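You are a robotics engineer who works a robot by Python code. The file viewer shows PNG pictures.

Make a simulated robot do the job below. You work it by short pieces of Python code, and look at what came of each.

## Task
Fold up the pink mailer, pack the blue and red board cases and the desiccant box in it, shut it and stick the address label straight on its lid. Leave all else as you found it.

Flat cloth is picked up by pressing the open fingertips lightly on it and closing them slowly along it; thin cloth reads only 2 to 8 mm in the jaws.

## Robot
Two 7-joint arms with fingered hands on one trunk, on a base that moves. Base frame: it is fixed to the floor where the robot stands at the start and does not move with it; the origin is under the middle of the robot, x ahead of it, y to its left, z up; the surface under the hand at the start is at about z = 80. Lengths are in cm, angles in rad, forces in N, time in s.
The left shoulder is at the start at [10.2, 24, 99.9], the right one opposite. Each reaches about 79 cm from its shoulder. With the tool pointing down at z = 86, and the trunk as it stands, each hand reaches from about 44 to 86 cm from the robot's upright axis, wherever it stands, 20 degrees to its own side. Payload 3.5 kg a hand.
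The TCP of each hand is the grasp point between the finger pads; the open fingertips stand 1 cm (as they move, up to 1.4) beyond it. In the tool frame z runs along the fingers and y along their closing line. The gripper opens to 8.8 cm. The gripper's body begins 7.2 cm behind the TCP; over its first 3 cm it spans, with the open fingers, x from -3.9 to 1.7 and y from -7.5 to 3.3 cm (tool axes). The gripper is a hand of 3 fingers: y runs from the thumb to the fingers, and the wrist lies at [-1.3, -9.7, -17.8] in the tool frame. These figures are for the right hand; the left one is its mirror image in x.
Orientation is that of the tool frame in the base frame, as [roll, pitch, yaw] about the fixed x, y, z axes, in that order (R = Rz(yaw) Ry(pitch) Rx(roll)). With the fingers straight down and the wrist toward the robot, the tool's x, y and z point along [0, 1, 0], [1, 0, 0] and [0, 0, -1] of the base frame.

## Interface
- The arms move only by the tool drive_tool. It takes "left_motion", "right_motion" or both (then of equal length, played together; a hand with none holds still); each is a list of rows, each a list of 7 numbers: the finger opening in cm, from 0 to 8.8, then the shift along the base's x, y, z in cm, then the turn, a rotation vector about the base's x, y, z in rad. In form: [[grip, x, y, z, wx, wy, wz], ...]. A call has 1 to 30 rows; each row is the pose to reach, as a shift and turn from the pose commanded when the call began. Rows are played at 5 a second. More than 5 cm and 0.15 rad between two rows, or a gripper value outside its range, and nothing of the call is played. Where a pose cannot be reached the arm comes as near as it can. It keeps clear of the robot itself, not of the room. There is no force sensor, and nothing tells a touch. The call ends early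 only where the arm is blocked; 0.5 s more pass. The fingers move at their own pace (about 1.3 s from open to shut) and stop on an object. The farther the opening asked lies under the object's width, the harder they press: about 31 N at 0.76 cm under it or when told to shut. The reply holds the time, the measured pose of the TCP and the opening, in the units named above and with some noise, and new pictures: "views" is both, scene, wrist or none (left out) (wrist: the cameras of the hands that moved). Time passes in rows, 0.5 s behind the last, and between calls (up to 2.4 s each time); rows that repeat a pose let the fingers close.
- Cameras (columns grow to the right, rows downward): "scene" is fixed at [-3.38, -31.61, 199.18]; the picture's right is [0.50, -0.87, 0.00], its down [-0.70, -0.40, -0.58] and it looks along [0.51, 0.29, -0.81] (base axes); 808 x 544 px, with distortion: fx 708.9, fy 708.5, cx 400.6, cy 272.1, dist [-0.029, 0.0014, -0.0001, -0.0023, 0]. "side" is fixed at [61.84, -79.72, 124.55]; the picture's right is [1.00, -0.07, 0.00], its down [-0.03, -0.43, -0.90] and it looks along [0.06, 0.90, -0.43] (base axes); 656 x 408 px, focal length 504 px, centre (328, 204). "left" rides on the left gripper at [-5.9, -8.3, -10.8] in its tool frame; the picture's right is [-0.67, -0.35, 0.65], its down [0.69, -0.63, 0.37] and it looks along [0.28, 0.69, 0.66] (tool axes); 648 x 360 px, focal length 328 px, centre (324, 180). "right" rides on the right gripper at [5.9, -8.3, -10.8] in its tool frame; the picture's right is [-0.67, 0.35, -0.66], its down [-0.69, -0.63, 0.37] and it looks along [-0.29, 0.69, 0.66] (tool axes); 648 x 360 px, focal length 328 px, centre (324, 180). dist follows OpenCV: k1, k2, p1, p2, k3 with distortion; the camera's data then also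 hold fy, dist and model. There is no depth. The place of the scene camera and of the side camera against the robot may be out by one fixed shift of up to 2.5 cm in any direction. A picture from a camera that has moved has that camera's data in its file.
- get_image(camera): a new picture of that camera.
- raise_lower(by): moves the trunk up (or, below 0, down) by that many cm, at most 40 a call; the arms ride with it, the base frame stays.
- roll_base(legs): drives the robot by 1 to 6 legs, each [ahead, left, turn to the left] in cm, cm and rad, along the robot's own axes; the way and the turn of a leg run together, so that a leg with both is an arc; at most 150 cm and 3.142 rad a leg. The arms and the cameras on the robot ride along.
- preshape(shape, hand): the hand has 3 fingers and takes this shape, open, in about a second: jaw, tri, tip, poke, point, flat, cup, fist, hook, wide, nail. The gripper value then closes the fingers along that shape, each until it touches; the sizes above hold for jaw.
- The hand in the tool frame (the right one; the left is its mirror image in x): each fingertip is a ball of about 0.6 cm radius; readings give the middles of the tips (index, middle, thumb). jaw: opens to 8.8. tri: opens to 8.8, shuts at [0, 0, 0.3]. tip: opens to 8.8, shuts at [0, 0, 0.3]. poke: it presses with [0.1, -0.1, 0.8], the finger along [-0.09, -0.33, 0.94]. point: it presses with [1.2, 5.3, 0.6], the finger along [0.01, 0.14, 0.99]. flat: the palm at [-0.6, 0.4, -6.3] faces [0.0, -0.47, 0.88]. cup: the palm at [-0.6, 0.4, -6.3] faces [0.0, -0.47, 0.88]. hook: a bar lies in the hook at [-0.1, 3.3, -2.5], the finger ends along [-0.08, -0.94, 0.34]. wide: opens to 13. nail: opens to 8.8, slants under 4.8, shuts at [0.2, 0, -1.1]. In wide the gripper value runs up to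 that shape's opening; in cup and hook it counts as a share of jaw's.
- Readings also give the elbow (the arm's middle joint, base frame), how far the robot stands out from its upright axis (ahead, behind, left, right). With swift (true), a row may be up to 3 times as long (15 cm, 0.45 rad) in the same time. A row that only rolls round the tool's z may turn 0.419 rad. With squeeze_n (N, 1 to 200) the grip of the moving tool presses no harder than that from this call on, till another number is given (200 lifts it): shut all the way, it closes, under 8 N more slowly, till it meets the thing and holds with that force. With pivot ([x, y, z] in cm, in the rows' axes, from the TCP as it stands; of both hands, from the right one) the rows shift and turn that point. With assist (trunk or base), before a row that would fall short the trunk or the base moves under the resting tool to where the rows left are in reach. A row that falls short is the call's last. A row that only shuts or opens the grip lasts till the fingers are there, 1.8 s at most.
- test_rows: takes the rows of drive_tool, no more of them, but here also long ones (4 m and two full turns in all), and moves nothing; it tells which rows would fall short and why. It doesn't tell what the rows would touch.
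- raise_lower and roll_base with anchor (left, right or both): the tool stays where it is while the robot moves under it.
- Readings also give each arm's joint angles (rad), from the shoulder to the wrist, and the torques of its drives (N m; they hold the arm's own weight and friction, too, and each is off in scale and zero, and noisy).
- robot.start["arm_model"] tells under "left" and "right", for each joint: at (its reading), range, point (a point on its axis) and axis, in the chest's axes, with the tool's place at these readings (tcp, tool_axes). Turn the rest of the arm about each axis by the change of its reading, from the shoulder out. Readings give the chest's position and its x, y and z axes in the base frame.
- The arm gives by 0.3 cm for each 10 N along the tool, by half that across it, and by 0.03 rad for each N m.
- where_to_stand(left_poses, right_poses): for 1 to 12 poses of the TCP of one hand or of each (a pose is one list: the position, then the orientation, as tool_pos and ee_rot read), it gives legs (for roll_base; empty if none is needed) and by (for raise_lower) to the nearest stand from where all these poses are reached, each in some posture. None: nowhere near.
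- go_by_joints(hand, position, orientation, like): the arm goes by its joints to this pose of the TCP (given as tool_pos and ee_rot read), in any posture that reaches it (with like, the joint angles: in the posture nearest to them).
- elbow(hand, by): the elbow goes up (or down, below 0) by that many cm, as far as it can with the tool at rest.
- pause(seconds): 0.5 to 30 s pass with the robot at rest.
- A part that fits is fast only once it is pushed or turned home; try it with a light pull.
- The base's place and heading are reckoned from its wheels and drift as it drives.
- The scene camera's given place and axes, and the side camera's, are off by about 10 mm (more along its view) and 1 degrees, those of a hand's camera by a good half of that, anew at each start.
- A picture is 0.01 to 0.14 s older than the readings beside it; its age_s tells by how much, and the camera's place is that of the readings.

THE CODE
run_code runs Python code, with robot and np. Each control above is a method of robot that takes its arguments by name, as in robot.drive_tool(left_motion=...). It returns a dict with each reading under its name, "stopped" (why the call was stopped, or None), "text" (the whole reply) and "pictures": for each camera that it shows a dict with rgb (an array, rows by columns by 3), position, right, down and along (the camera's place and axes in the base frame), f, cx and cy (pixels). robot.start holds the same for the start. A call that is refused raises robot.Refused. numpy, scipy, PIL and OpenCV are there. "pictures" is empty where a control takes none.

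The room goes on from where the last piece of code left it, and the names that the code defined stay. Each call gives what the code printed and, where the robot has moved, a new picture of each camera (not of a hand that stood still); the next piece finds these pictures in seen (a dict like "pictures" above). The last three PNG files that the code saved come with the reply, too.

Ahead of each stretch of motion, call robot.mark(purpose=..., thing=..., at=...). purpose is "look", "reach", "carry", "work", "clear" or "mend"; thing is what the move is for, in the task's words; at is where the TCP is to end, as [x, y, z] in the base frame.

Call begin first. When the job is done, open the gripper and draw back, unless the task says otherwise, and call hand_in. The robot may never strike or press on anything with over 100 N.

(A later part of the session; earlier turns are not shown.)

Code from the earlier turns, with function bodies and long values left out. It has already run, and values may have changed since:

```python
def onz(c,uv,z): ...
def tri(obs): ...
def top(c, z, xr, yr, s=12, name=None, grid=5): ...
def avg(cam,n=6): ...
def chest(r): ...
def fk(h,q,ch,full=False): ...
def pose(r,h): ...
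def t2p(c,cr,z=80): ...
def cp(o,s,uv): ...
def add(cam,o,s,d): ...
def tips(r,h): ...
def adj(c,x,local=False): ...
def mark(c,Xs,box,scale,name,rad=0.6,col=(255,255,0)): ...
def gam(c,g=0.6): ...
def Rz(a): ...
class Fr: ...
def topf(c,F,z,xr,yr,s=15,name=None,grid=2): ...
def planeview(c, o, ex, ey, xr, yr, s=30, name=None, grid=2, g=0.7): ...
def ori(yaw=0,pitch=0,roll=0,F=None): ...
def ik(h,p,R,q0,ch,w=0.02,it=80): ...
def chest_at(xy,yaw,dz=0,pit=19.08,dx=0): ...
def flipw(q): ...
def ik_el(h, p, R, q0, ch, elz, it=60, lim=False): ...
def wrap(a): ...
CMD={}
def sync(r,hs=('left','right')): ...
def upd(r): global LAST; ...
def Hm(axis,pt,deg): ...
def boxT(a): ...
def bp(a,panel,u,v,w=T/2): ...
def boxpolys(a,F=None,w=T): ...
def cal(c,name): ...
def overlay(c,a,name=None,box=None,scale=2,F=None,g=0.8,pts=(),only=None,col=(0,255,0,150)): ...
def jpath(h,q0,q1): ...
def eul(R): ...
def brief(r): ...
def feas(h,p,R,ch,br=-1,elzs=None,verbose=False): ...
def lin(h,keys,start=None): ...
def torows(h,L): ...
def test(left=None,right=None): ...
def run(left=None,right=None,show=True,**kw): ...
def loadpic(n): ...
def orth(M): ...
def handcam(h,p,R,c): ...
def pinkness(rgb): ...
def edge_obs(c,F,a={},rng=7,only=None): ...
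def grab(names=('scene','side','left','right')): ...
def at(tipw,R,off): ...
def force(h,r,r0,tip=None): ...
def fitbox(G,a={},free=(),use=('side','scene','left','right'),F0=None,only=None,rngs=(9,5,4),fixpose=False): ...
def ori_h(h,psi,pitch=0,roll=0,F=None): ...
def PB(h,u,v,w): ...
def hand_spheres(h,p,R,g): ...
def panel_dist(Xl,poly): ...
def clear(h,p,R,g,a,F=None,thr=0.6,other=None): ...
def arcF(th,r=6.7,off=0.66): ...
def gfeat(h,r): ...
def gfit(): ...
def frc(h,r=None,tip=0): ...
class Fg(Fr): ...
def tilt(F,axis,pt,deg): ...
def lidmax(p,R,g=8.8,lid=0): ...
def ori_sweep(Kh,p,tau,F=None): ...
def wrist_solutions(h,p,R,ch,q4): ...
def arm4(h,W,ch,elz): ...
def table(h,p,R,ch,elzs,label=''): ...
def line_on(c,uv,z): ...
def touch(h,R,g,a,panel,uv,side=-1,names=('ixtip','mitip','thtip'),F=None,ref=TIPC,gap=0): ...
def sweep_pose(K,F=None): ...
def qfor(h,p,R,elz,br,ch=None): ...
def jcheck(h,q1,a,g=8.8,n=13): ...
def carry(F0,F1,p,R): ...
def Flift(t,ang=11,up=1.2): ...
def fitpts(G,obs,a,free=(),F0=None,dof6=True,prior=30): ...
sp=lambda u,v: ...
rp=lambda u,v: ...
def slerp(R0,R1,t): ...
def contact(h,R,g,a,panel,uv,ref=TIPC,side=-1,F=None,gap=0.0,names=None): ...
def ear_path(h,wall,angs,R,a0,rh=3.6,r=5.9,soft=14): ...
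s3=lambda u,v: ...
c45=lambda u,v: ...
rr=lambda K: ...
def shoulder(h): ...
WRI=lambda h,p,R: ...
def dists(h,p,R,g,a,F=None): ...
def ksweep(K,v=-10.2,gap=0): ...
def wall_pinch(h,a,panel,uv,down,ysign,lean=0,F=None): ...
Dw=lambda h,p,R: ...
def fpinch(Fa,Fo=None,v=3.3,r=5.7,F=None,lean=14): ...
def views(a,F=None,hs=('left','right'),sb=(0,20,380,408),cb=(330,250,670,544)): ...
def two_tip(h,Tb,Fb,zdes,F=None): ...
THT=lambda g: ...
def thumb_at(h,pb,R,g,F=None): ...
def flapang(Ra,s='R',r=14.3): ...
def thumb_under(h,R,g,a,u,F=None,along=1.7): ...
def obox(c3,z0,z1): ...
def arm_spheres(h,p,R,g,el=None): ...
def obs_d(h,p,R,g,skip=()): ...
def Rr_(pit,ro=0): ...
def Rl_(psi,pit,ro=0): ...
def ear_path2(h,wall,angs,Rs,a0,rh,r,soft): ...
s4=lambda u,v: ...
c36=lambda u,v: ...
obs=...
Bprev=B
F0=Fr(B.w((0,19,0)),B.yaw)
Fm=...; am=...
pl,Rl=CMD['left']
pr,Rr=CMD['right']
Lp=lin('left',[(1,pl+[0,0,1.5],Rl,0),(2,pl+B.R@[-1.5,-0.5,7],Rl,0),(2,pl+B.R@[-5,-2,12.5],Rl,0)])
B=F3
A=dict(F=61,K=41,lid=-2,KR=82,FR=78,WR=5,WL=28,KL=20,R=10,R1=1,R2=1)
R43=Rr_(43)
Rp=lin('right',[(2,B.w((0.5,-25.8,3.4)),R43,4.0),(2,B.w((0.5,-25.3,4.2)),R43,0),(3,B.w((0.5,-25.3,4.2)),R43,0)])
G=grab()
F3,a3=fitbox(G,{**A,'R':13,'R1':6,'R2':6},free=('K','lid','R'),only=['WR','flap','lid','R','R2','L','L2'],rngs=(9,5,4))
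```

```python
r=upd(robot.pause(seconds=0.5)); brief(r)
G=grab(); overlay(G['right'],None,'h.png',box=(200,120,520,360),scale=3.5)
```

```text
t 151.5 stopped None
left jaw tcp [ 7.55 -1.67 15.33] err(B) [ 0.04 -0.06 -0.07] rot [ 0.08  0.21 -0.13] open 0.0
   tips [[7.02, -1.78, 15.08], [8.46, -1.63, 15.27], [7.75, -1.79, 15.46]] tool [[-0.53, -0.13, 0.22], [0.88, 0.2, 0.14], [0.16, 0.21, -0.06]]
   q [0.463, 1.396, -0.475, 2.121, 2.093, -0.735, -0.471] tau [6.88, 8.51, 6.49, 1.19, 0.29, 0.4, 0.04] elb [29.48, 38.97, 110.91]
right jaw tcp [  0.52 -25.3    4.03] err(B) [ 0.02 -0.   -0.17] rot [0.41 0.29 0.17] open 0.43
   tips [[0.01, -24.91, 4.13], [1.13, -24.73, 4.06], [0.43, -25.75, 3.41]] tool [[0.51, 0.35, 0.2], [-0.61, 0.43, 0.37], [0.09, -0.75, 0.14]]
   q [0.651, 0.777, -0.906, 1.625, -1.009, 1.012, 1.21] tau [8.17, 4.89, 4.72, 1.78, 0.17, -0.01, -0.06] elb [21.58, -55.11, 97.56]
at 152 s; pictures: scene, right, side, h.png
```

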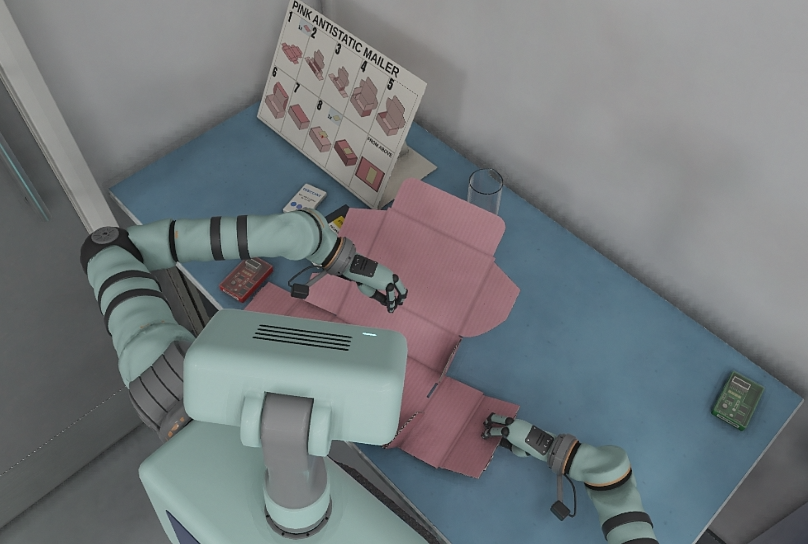

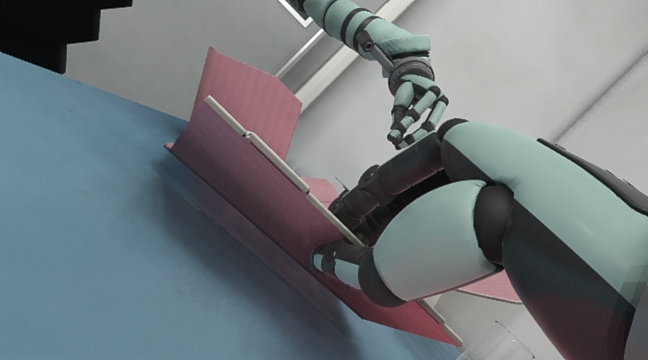

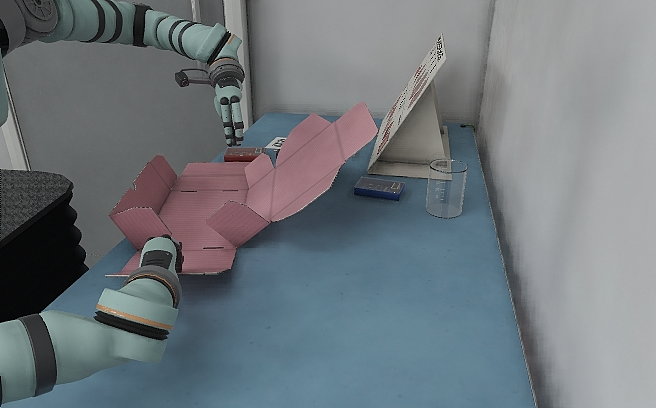

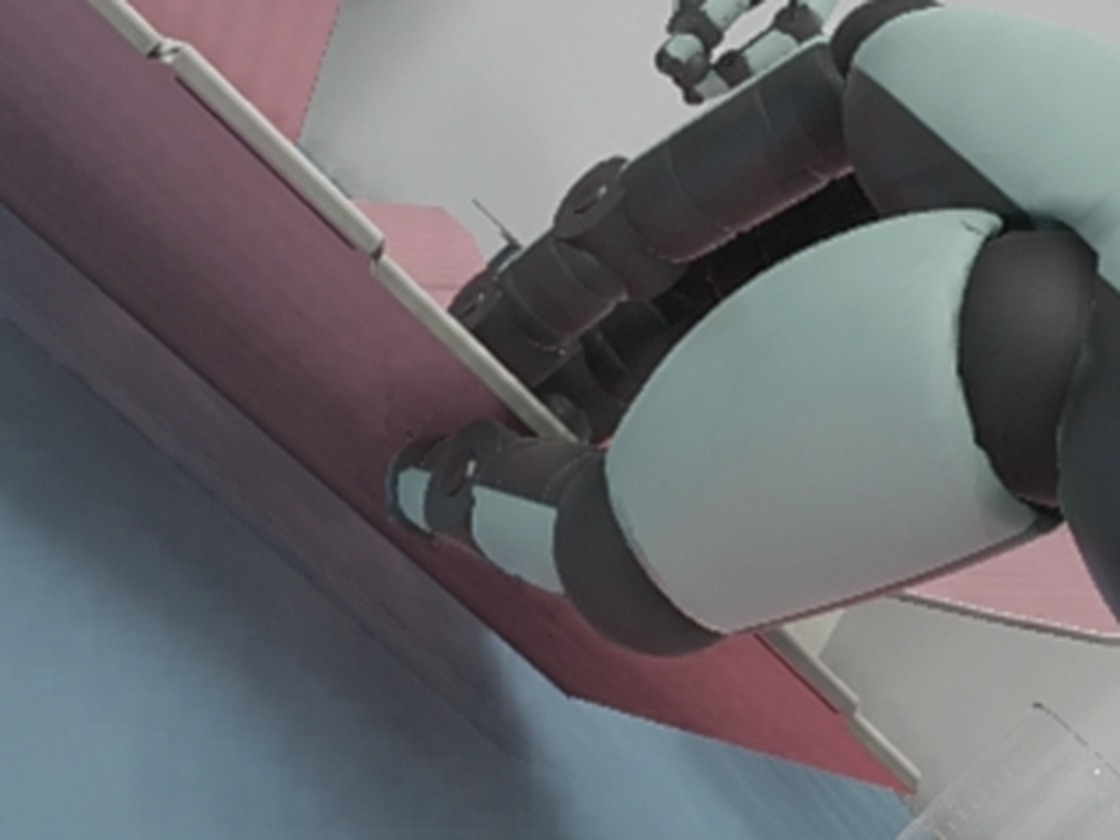

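```python
pr,Rr=CMD['right']; D=np.array([0.3,-21.5,0])
ts=[0.06,0.18,0.34,0.5,0.66,0.82,0.94,1.0]
Rp=[(pr+D*t,Rr,0) for t in ts]
table('right',Rp[-1][0],Rr,chest(LAST),[95,100,105])
robot.mark(purpose='mend',thing='pink mailer (draw it back to its place)',at=Rp[-1][0].tolist())
r=run(None,Rp)
G=grab()
F3,a3=fitbox(G,{**A,'R':6,'R1':12,'R2':12},free=('K','lid','WL','F'),F0=Fr(B.o+D,B.yaw),only=['WR','WL','flap','lid','L','L2','F','FL'],rngs=(14,9,5,4))
views(a3,F3,sb=(0,80,440,408),cb=(200,160,670,544),hs=('left',))
```

```text
| 95 j4=1.2 N[2.8 -2.1 -1.0] P[-1.7 2.1 0.8] | 100 j4=1.2 N[3.1 -1.8 -1.3] P[-1.2 1.8 0.7] | 105 j4=1.2 N[-2.9 -1.7 -1.6] P[-0.8 1.7 0.6]
NOTE ["right joints allow a turn about the tool's z of: [1.571, -4.538]"]
t 153.8 stopped None
left jaw tcp [ 7.53 -1.74 15.34] err(B) [ 0.03 -0.13 -0.06] rot [ 0.16  0.17 -0.13] open 0.0
   tips [[7.01, -1.85, 15.09], [8.44, -1.7, 15.28], [7.73, -1.86, 15.47]] tool [[-0.53, -0.13, 0.22], [0.88, 0.2, 0.14], [0.16, 0.21, -0.06]]
   q [0.463, 1.396, -0.475, 2.121, 2.093, -0.735, -0.471] tau [6.81, 9.06, 6.48, 1.29, 0.28, 0.39, 0.04] elb [29.48, 38.97, 110.91]
right jaw tcp [  1.3  -46.87   4.22] err(B) [-0.09 -0.09  0.02] rot [0.58 0.06 0.17] open 0.13
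   tips [[0.79, -46.48, 4.32], [2.3, -46.35, 4.3], [1.35, -47.35, 3.58]] tool [[0.51, 0.35, 0.2], [-1.01, 0.43, 0.3], [-0.05, -0.79, 0.14]]
   q [0.649, 1.037, -0.85, 1.216, -0.967, 1.705, 0.658] tau [8.79, 9.65, 4.59, 0.61, -0.08, -0.12, 0.02] elb [19.45, -60.2, 103.05]
n 121 rms 0.46 shift [-0.6  -0.35  0.98] {'K': 37.5, 'lid': -3.8, 'WL': 24.0, 'F': 62.5}
at 154 s; pictures: scene, right, side, s.png, c.png, h.png
```

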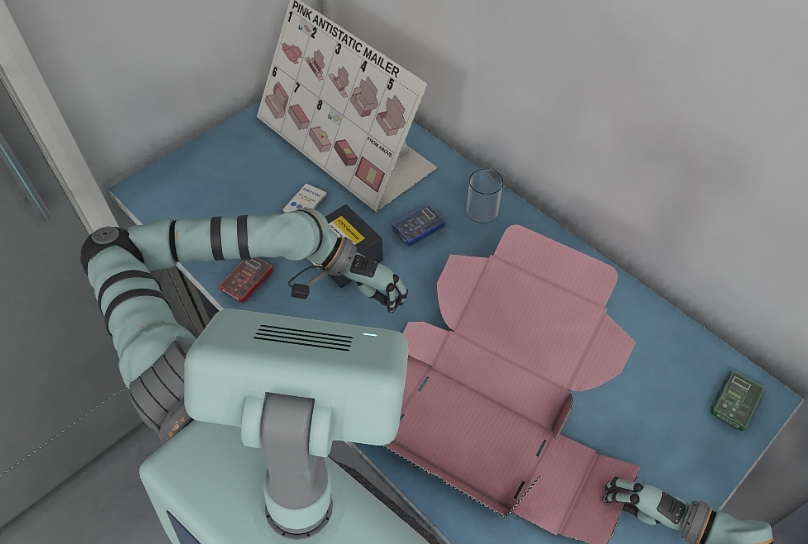

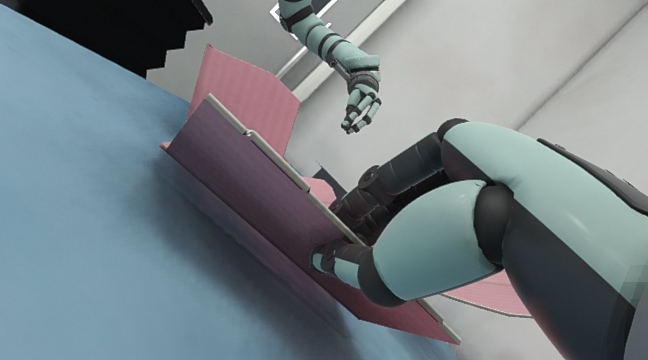

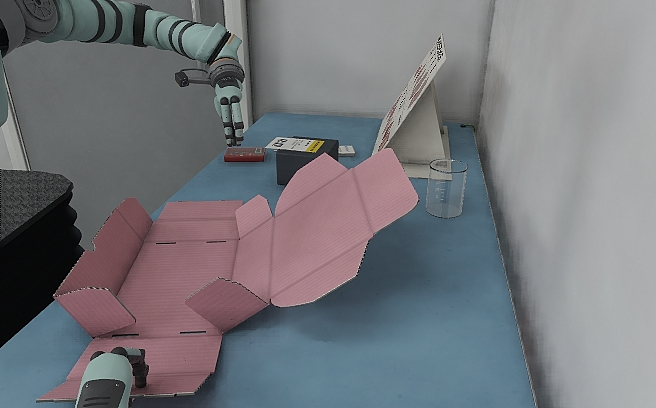

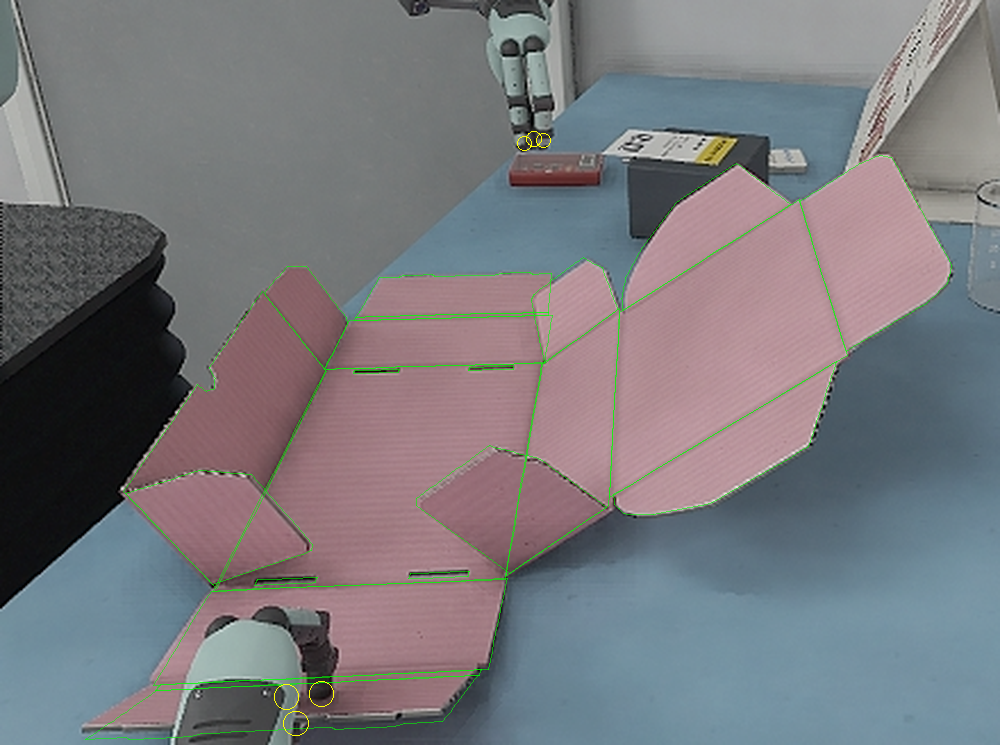

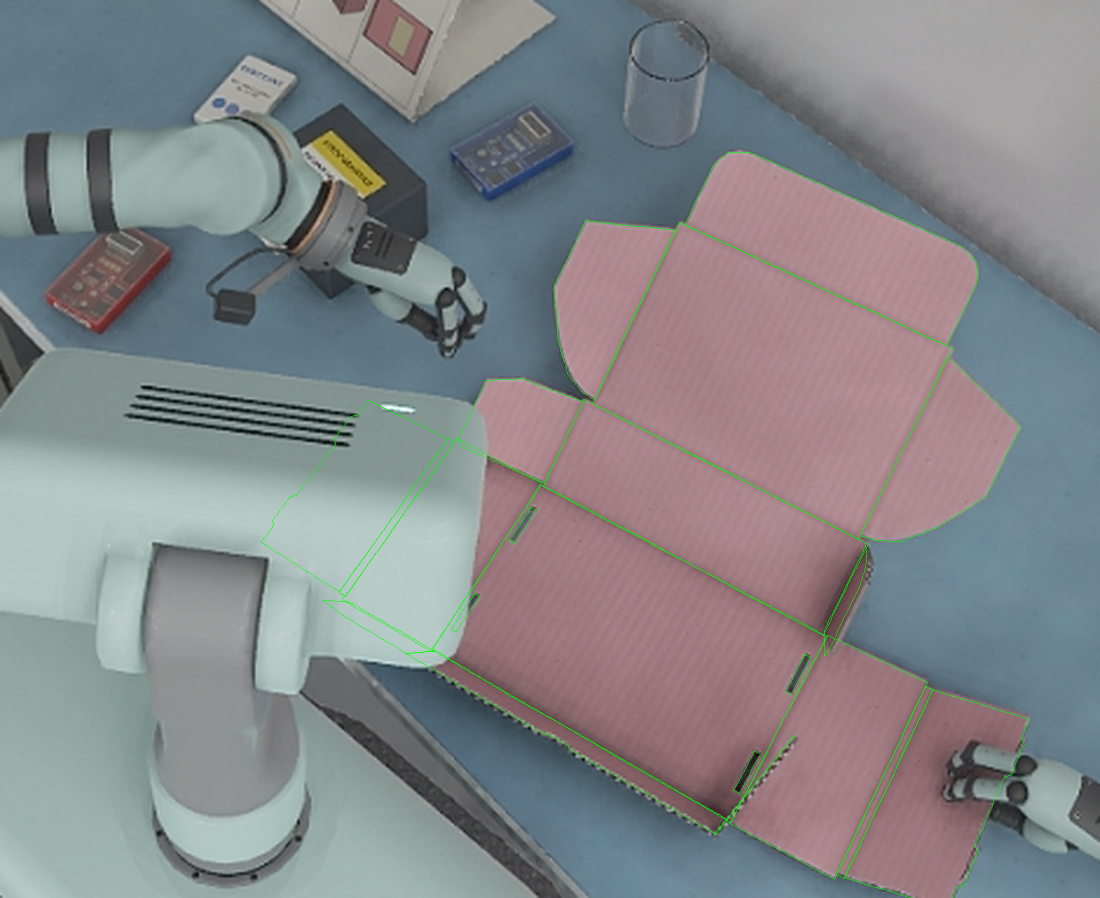

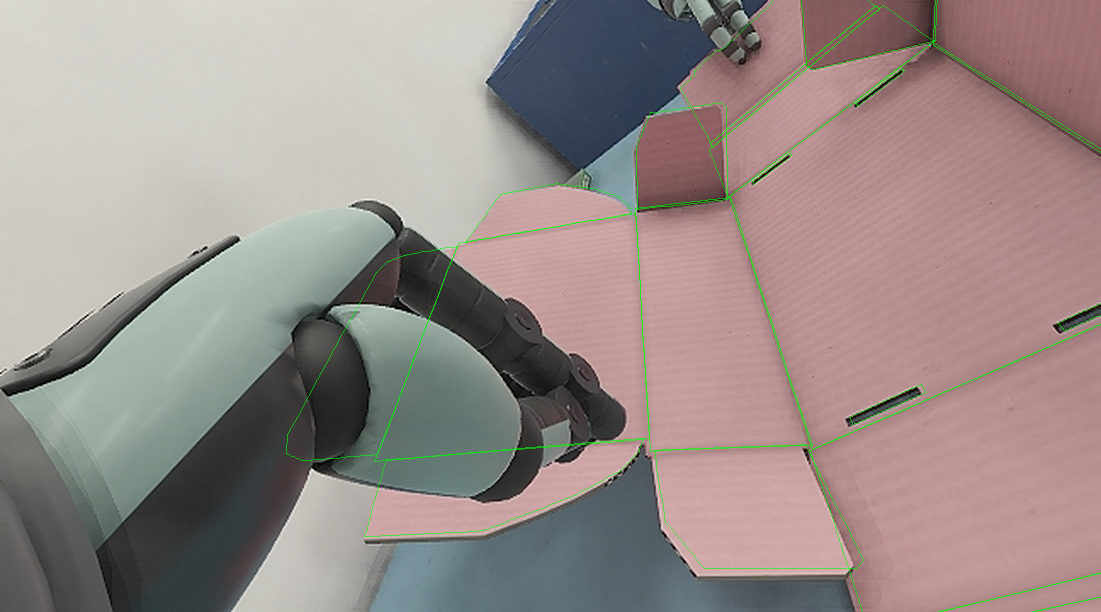

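```python
B=F3; print(B.o,np.degrees(B.yaw),B.l(CMD['right'][0]),B.l(CMD['left'][0]))
A=dict(F=62.5,K=37.5,lid=-3.8,KR=82,FR=78,WR=5,WL=24,KL=21,R=10,R1=4,R2=4)
pr,Rr=CMD['right']; q=B.l(pr); u0=q[0]
keys=[(1,B.w((u0,q[1]-0.3,3.9)),Rr,3),(2,B.w((u0,q[1]-0.7,3.5)),Rr,5)]
keys+=[(n,thumb_at('right',pb,Rr_(pit),g),Rr_(pit),g) for n,pb,pit,g in [(1,(u0,-30,1.6),41,5.5),(1,(u0,-31.6,3),37,6),(1,(u0,-31.8,6.2),32,6.5),(1,(0.7,-29.6,9),27,7),(1,(0.6,-25.6,10.6),21,7.5),(1,(0.5,-21.3,11.3),16,8),(1,(0.4,-17,11.2),11,8.3),(1,(0.3,-13.3,9.6),6,8.6),(1,(0.3,-10.6,6.6),2,8.8),(1,(0.3,-9.6,3.2),0,8.8),(1,(0.3,-9.5,1.2),0,8.8),(1,(0.3,-9.5,0.5),0,8.8),(1,(0.3,-9.5,-0.1),0,8.8)]]
RpH=lin('right',keys)
RF=Rl_(92,36)
Lp=lin('left',[(3,B.w((-1,23,12)),slerp(CMD['left'][1],RF,0.45),0),(3,B.w((-9,24,7)),slerp(CMD['left'][1],RF,0.85),0),(2,B.w((-13,22.8,3.6)),RF,0)])
for i,l in enumerate(RpH):
    ll=Lp[min(i,len(Lp)-1)]; print(i,B.l(l[0]).round(1),clear('right',*l,A,thr=1.5),'|',Dw('left',*ll[:2]),clear('left',*ll,A,thr=1.5),obs_d('left',*ll))
r=test(Lp,RpH)
```

```text
[ 44.39 -17.1   80.11] -0.5987291711061725 [  0.66 -24.95   4.2 ] [ 7.54 20.11 15.4 ]
0 [  0.7 -25.2   3.9] ['R2:th1 -0.28'] | 33.6 [] {}
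1 [  0.7 -25.4   3.7] ['table:thtip 1.10', 'R2:th1 0.34'] | 32.6 [] {}
2 [  0.7 -25.6   3.5] ['table:thtip 0.59', 'R2:th1 0.97'] | 31.9 [] {}
3 [  0.7 -27.6   3.9] ['table:thtip 0.95'] | 31.5 [] {}
4 [  0.7 -28.8   5.3] [] | 31.4 [] {}
5 [  0.7 -28.7   8.4] [] | 31.7 [] {}
6 [  0.7 -26.1  11. ] [] | 31.8 [] {}
7 [  0.7 -23.8  11.6] [] | 32.1 [] {}
8 [  0.6 -21.6  12.3] [] | 32.1 [] {}
9 [  0.5 -19.3  12.5] [] | 32.1 [] {}
10 [  0.5 -17.   12.7] [] | 32.1 [] {}
11 [  0.5 -14.7  12.5] [] | 32.1 [] {}
12 [  0.4 -12.4  12.2] [] | 32.1 [] {}
13 [ 0.3 -8.5 10.2] [] | 32.1 [] {}
14 [ 0.3 -5.7  6.9] [] | 32.1 [] {}
15 [ 0.3 -4.7  3.3] [] | 32.1 [] {}
16 [ 0.3 -4.6  1.3] ['table:ixtip 0.52', 'base:ixtip 0.34'] | 32.1 [] {}
17 [ 0.3 -4.6  0.6] ['table:ixtip -0.18', 'base:ixtip -0.36', 'FR:cam 1.39'] | 32.1 [] {}
18 [ 0.3 -4.6  0. ] ['table:ixtip -0.78', 'base:thtip -0.55', 'FR:cam 0.79'] | 32.1 [] {}
every row is in reach
left fingertips at the last pose, as now bent (base frame): [[31.1, 5.9, 83.3], [32.5, 5.6, 83.5], [31.8, 5.7, 83.7]]
right fingertips at the last pose, as now bent (base frame): [[44.1, -21.3, 79.9], [45.6, -21.2, 79.8], [44.6, -22.3, 80.0]]
at 154 s; pictures: scene, side
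```

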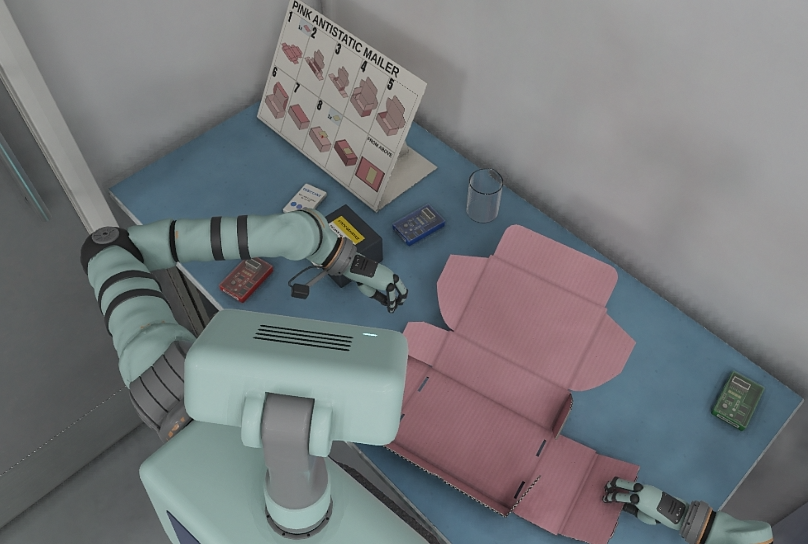

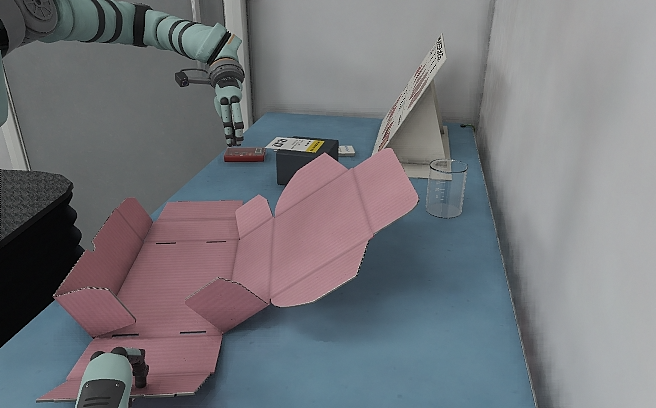

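```python
robot.mark(purpose='reach',thing='pink mailer front left ear (right hand lets go of the flap)',at=Lp[-1][0].tolist())
r=run(Lp,[(pr,Rr,3),(pr,Rr,4)]+[(p,R,max(g,4.5)) for p,R,g in RpH[:6]])
G=grab()
F3,a3=fitbox(G,A,free=('K','lid','F','R'),only=['WR','WL','flap','lid','L','L2','F','FL','R','R2'],rngs=(14,9,5,4))
views(a3,F3,sb=(0,80,440,408),cb=(200,160,670,544))
```

```text
NOTE ["left joints allow a turn about the tool's z of: [2.443, -1.222]", "right joints allow a turn about the tool's z of: [1.396, -4.538]"]
t 156.1 stopped None
left jaw tcp [-13.18  23.04   3.34] err(B) [-0.18  0.24 -0.26] rot [-0.01  0.29 -0.09] open 0.0
   tips [[-13.71, 23.03, 3.09], [-12.31, 22.76, 3.34], [-13.02, 22.9, 3.51]] tool [[-0.53, -0.13, 0.22], [0.88, 0.2, 0.14], [0.16, 0.21, -0.06]]
   q [-0.41, 1.052, -0.175, 2.166, 2.489, -1.068, -1.422] tau [-0.86, 7.36, 4.43, 3.79, 0.47, 0.15, 0.04] elb [11.08, 38.94, 102.59]
right jaw tcp [  0.66 -28.6    8.38] err(B) [0.   0.05 0.01] rot [ 0.23 -0.   -0.07] open 6.51
   tips [[0.16, -25.14, 10.08], [1.69, -25.19, 10.08], [0.63, -31.81, 6.02]] tool [[0.51, 3.83, 0.41], [-1.02, 3.79, 0.38], [0.03, -3.97, 0.29]]
   q [0.721, 1.203, -0.85, 1.346, -1.03, 1.649, 0.813] tau [8.86, 10.07, 6.09, 0.4, 0.57, 0.29, -0.02] elb [18.13, -62.8, 107.79]
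n 166 rms 0.57 shift [0.05 0.06 0.14] {'K': 37.4, 'lid': -3.7, 'F': 62.7, 'R': 11.3}
at 156 s; pictures: scene, right, left, side, s.png, c.png, h.png
```

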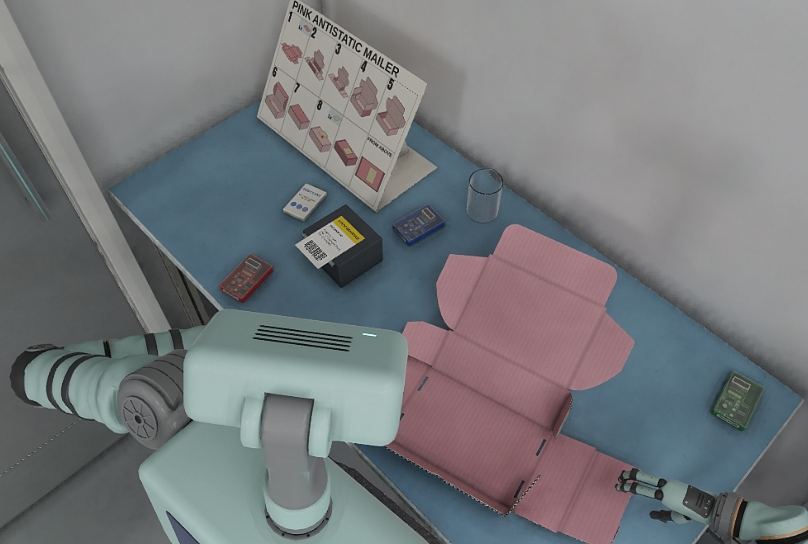

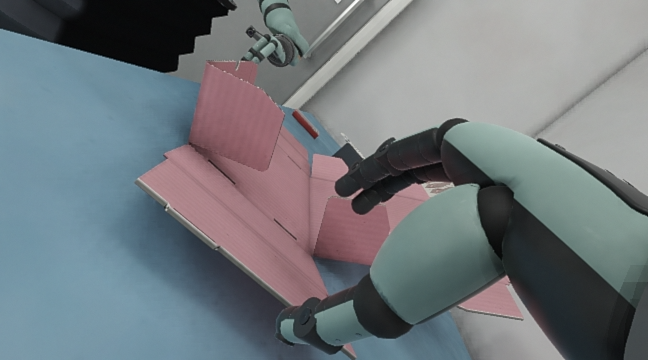

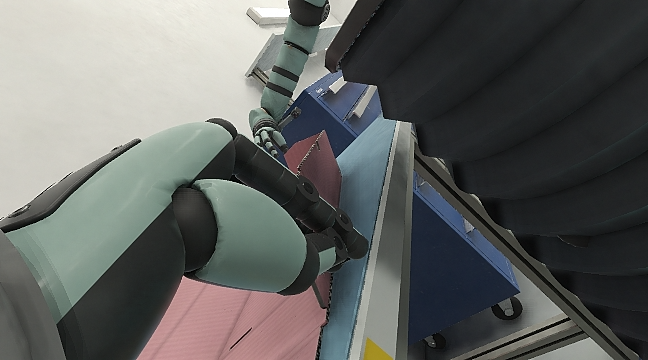

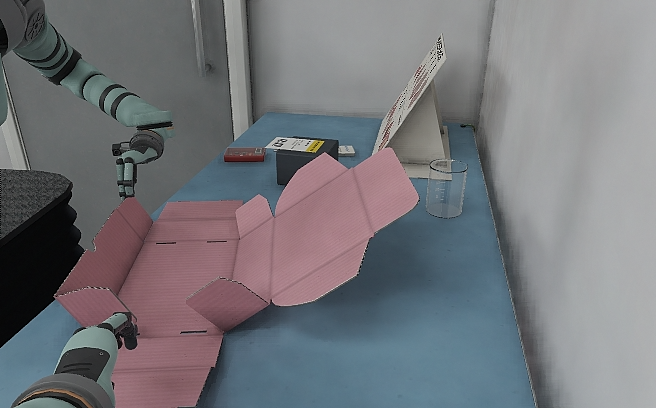

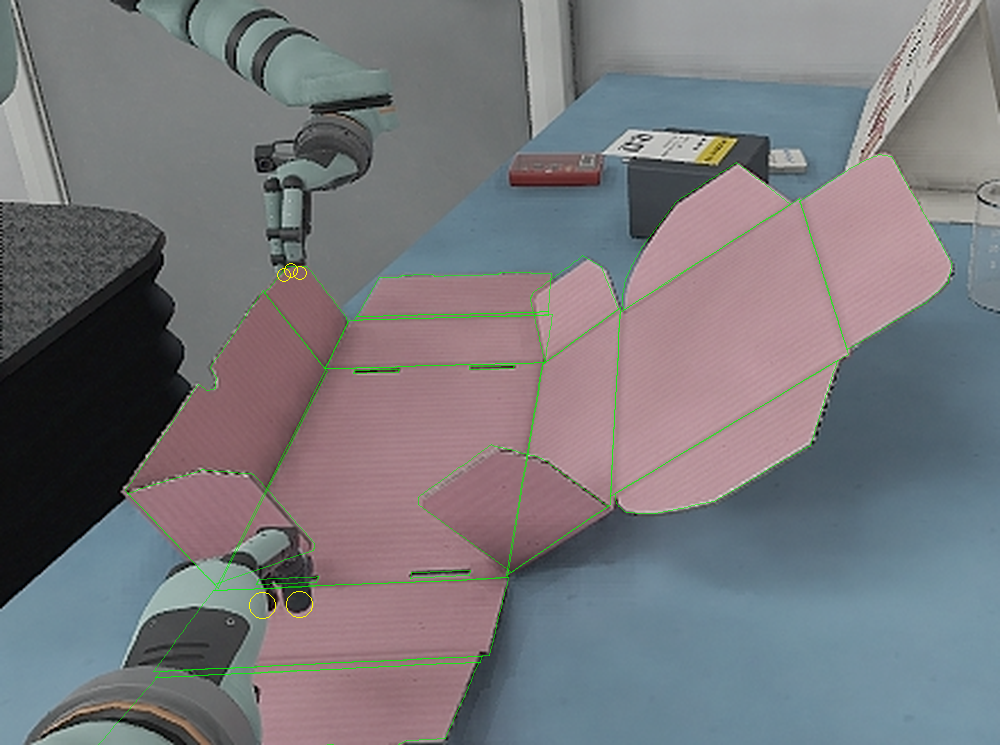

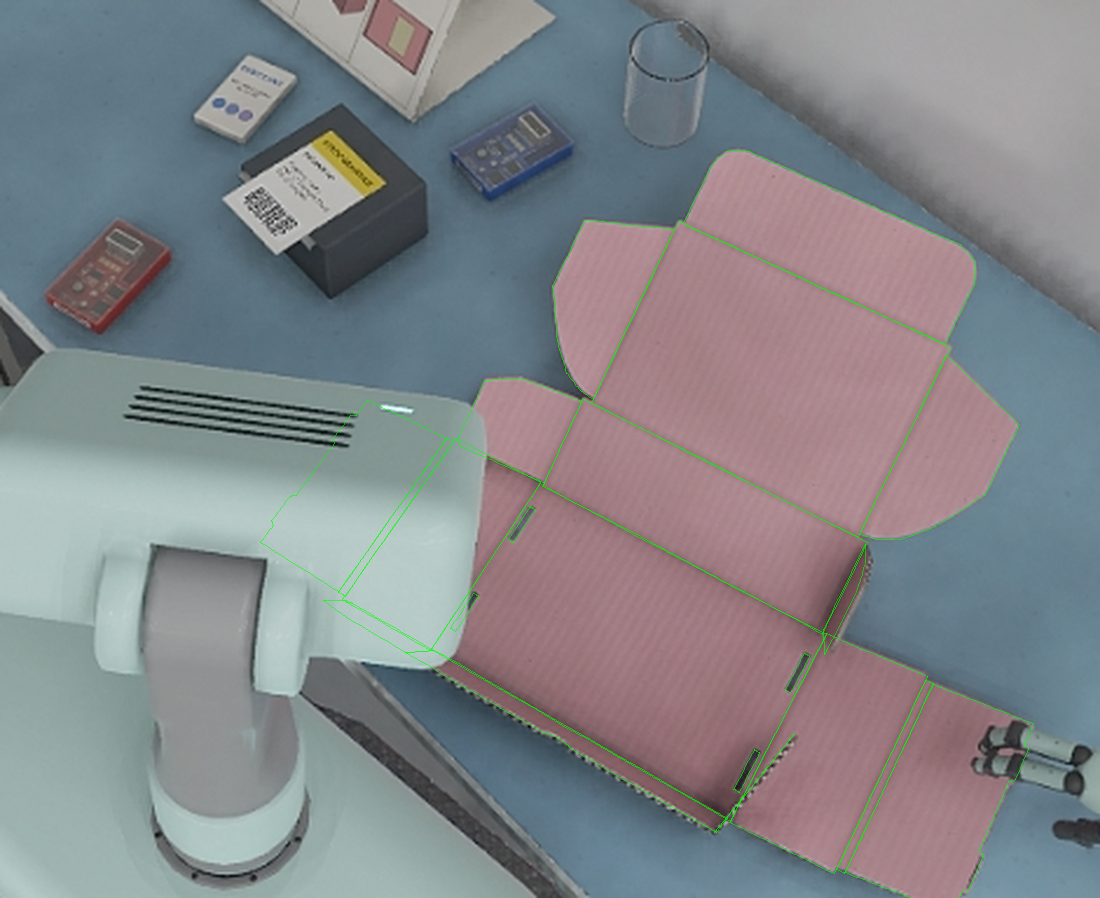

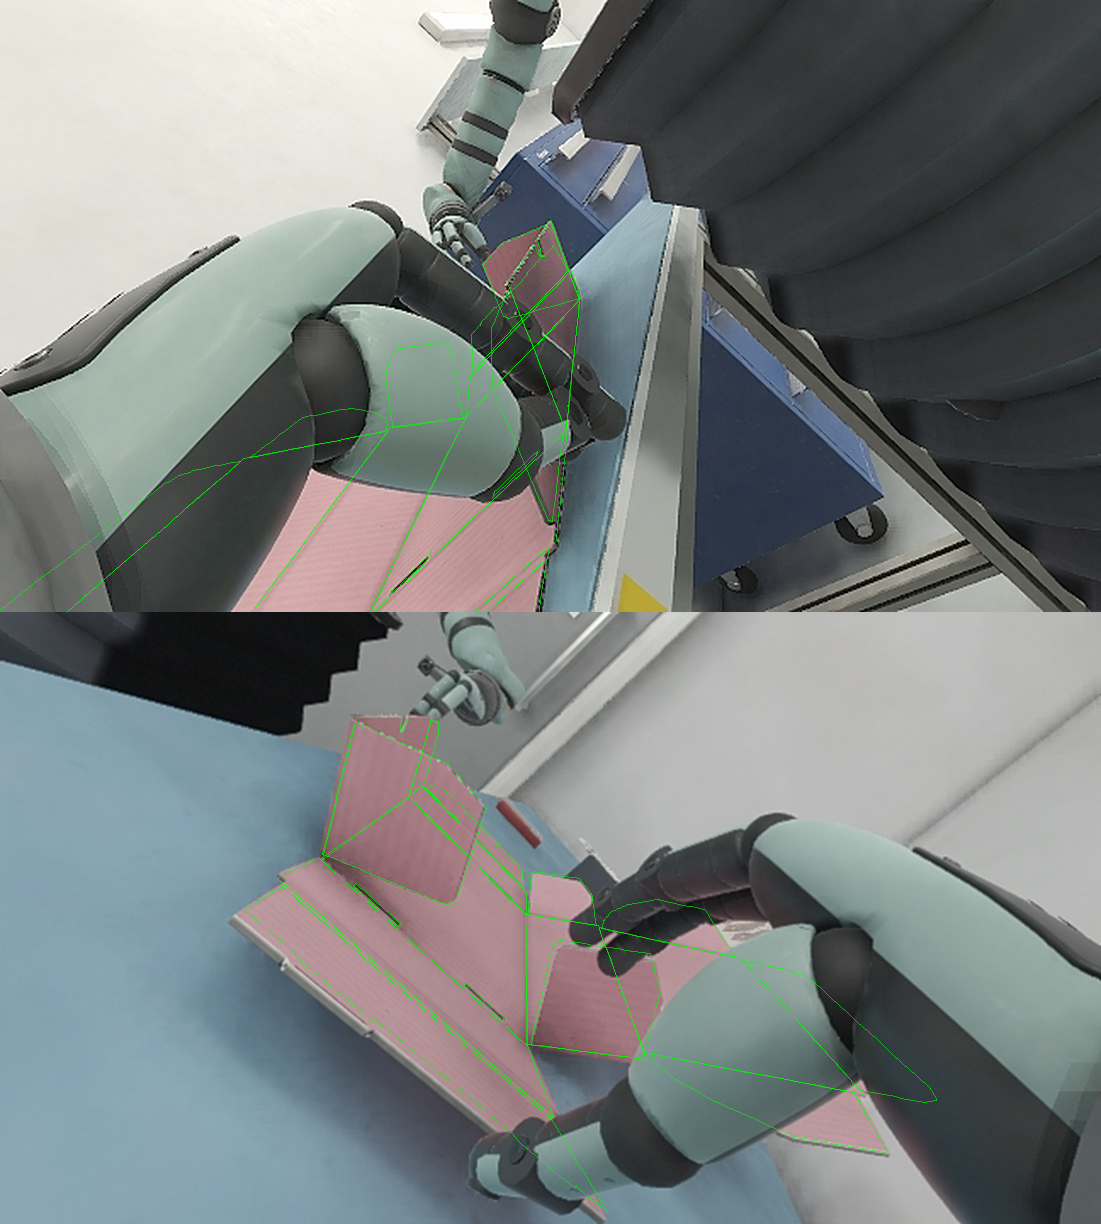

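```python
B=F3; A.update(K=37.4,F=62.7,R=10,R1=3,R2=3)
Rp=[(p+B.R@[0.5,0,0]*min(1,i/5),R,g) for i,(p,R,g) in enumerate(RpH[6:])]
Lp=[CMD['left']+(0,)]*9+lin('left',[(3,B.w((-13.0,18.8,2.6)),RF,0)])
robot.mark(purpose='reach',thing='pink mailer base (hold it down)',at=Rp[-1][0].tolist())
r=run(Lp,Rp,show=False); print(frc('right',tip=None))
EF=ear_path2('left','F',[0,22,46,70,92,110,123],[RF]*7,A,[3.4,3.2,2.8,2.4,2.2,2,2],[6.3,6.2,6,5.8,5.6,5.8,6.2],6)
LF=lin('left',[(1,p,R,0) for p,R,a,nm in EF[1:]])
G=grab()
F3,a3=fitbox(G,A,free=('K','lid','F'),only=['WR','WL','flap','lid','L','L2','F','FL','R','R2'],rngs=(14,9,5,4))
if np.linalg.norm(F3.o-B.o)<0.7:
    robot.mark(purpose='work',thing='pink mailer front left ear (fold in)',at=LF[-1][0].tolist())
    r=run(LF)
    G=grab(); F3,a3=fitbox(G,{**A,'FL':123},free=('K','lid','F'),only=['WR','WL','flap','lid','L','L2','F','R','R2'],rngs=(14,9,5,4))
views(a3,F3,sb=(0,80,440,408),cb=(200,160,670,544))
```

```text
NOTE ["left joints allow a turn about the tool's z of: [2.618, -0.698]", "right joints allow a turn about the tool's z of: [0.698, -4.538]"]
[ 1.85 -0.01 23.29]
n 157 rms 0.82 shift [-0.02  0.15 -0.27] {'K': 36.3, 'lid': -2.2, 'F': 62.9}
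NOTE ["left joints allow a turn about the tool's z of: [3.84, -0.349]"]
t 161.1 stopped None
left jaw tcp [-3.77  9.78  4.82] err(B) [-0.   -0.06  0.03] rot [ 0.05  0.28 -0.09] open 0.0
   tips [[-4.31, 9.78, 4.57], [-2.87, 9.57, 4.71], [-3.62, 9.64, 4.99]] tool [[-0.53, -0.13, 0.22], [0.91, 0.08, 0.19], [0.16, 0.21, -0.06]]
   q [0.197, 0.888, -0.553, 2.073, 2.096, -0.838, -0.995] tau [5.65, 4.85, 4.36, 4.21, 0.46, 0.35, 0.06] elb [24.51, 33.02, 95.92]
right jaw tcp [ 0.78 -4.66  1.01] err(B) [ 0.04 -0.02  0.99] rot [ 1.81 -0.69 -0.11] open 8.62
   tips [[0.32, 0.17, 1.01], [1.74, 0.33, 0.92], [0.71, -9.72, 0.81]] tool [[0.48, 4.83, 0.15], [-0.93, 4.99, 0.26], [0.05, -5.06, 0.04]]
   q [1.04, 0.813, -1.237, 1.805, -1.841, 0.97, 2.157] tau [2.84, 3.0, -2.93, -0.91, -0.86, 1.17, -0.14] elb [29.54, -54.4, 105.03]
n 118 rms 0.88 shift [-0.01  0.18 -0.32] {'K': 36.4, 'lid': -2.5, 'F': 62.7}
at 161 s; pictures: scene, right, left, side, s.png, c.png, h.png
```

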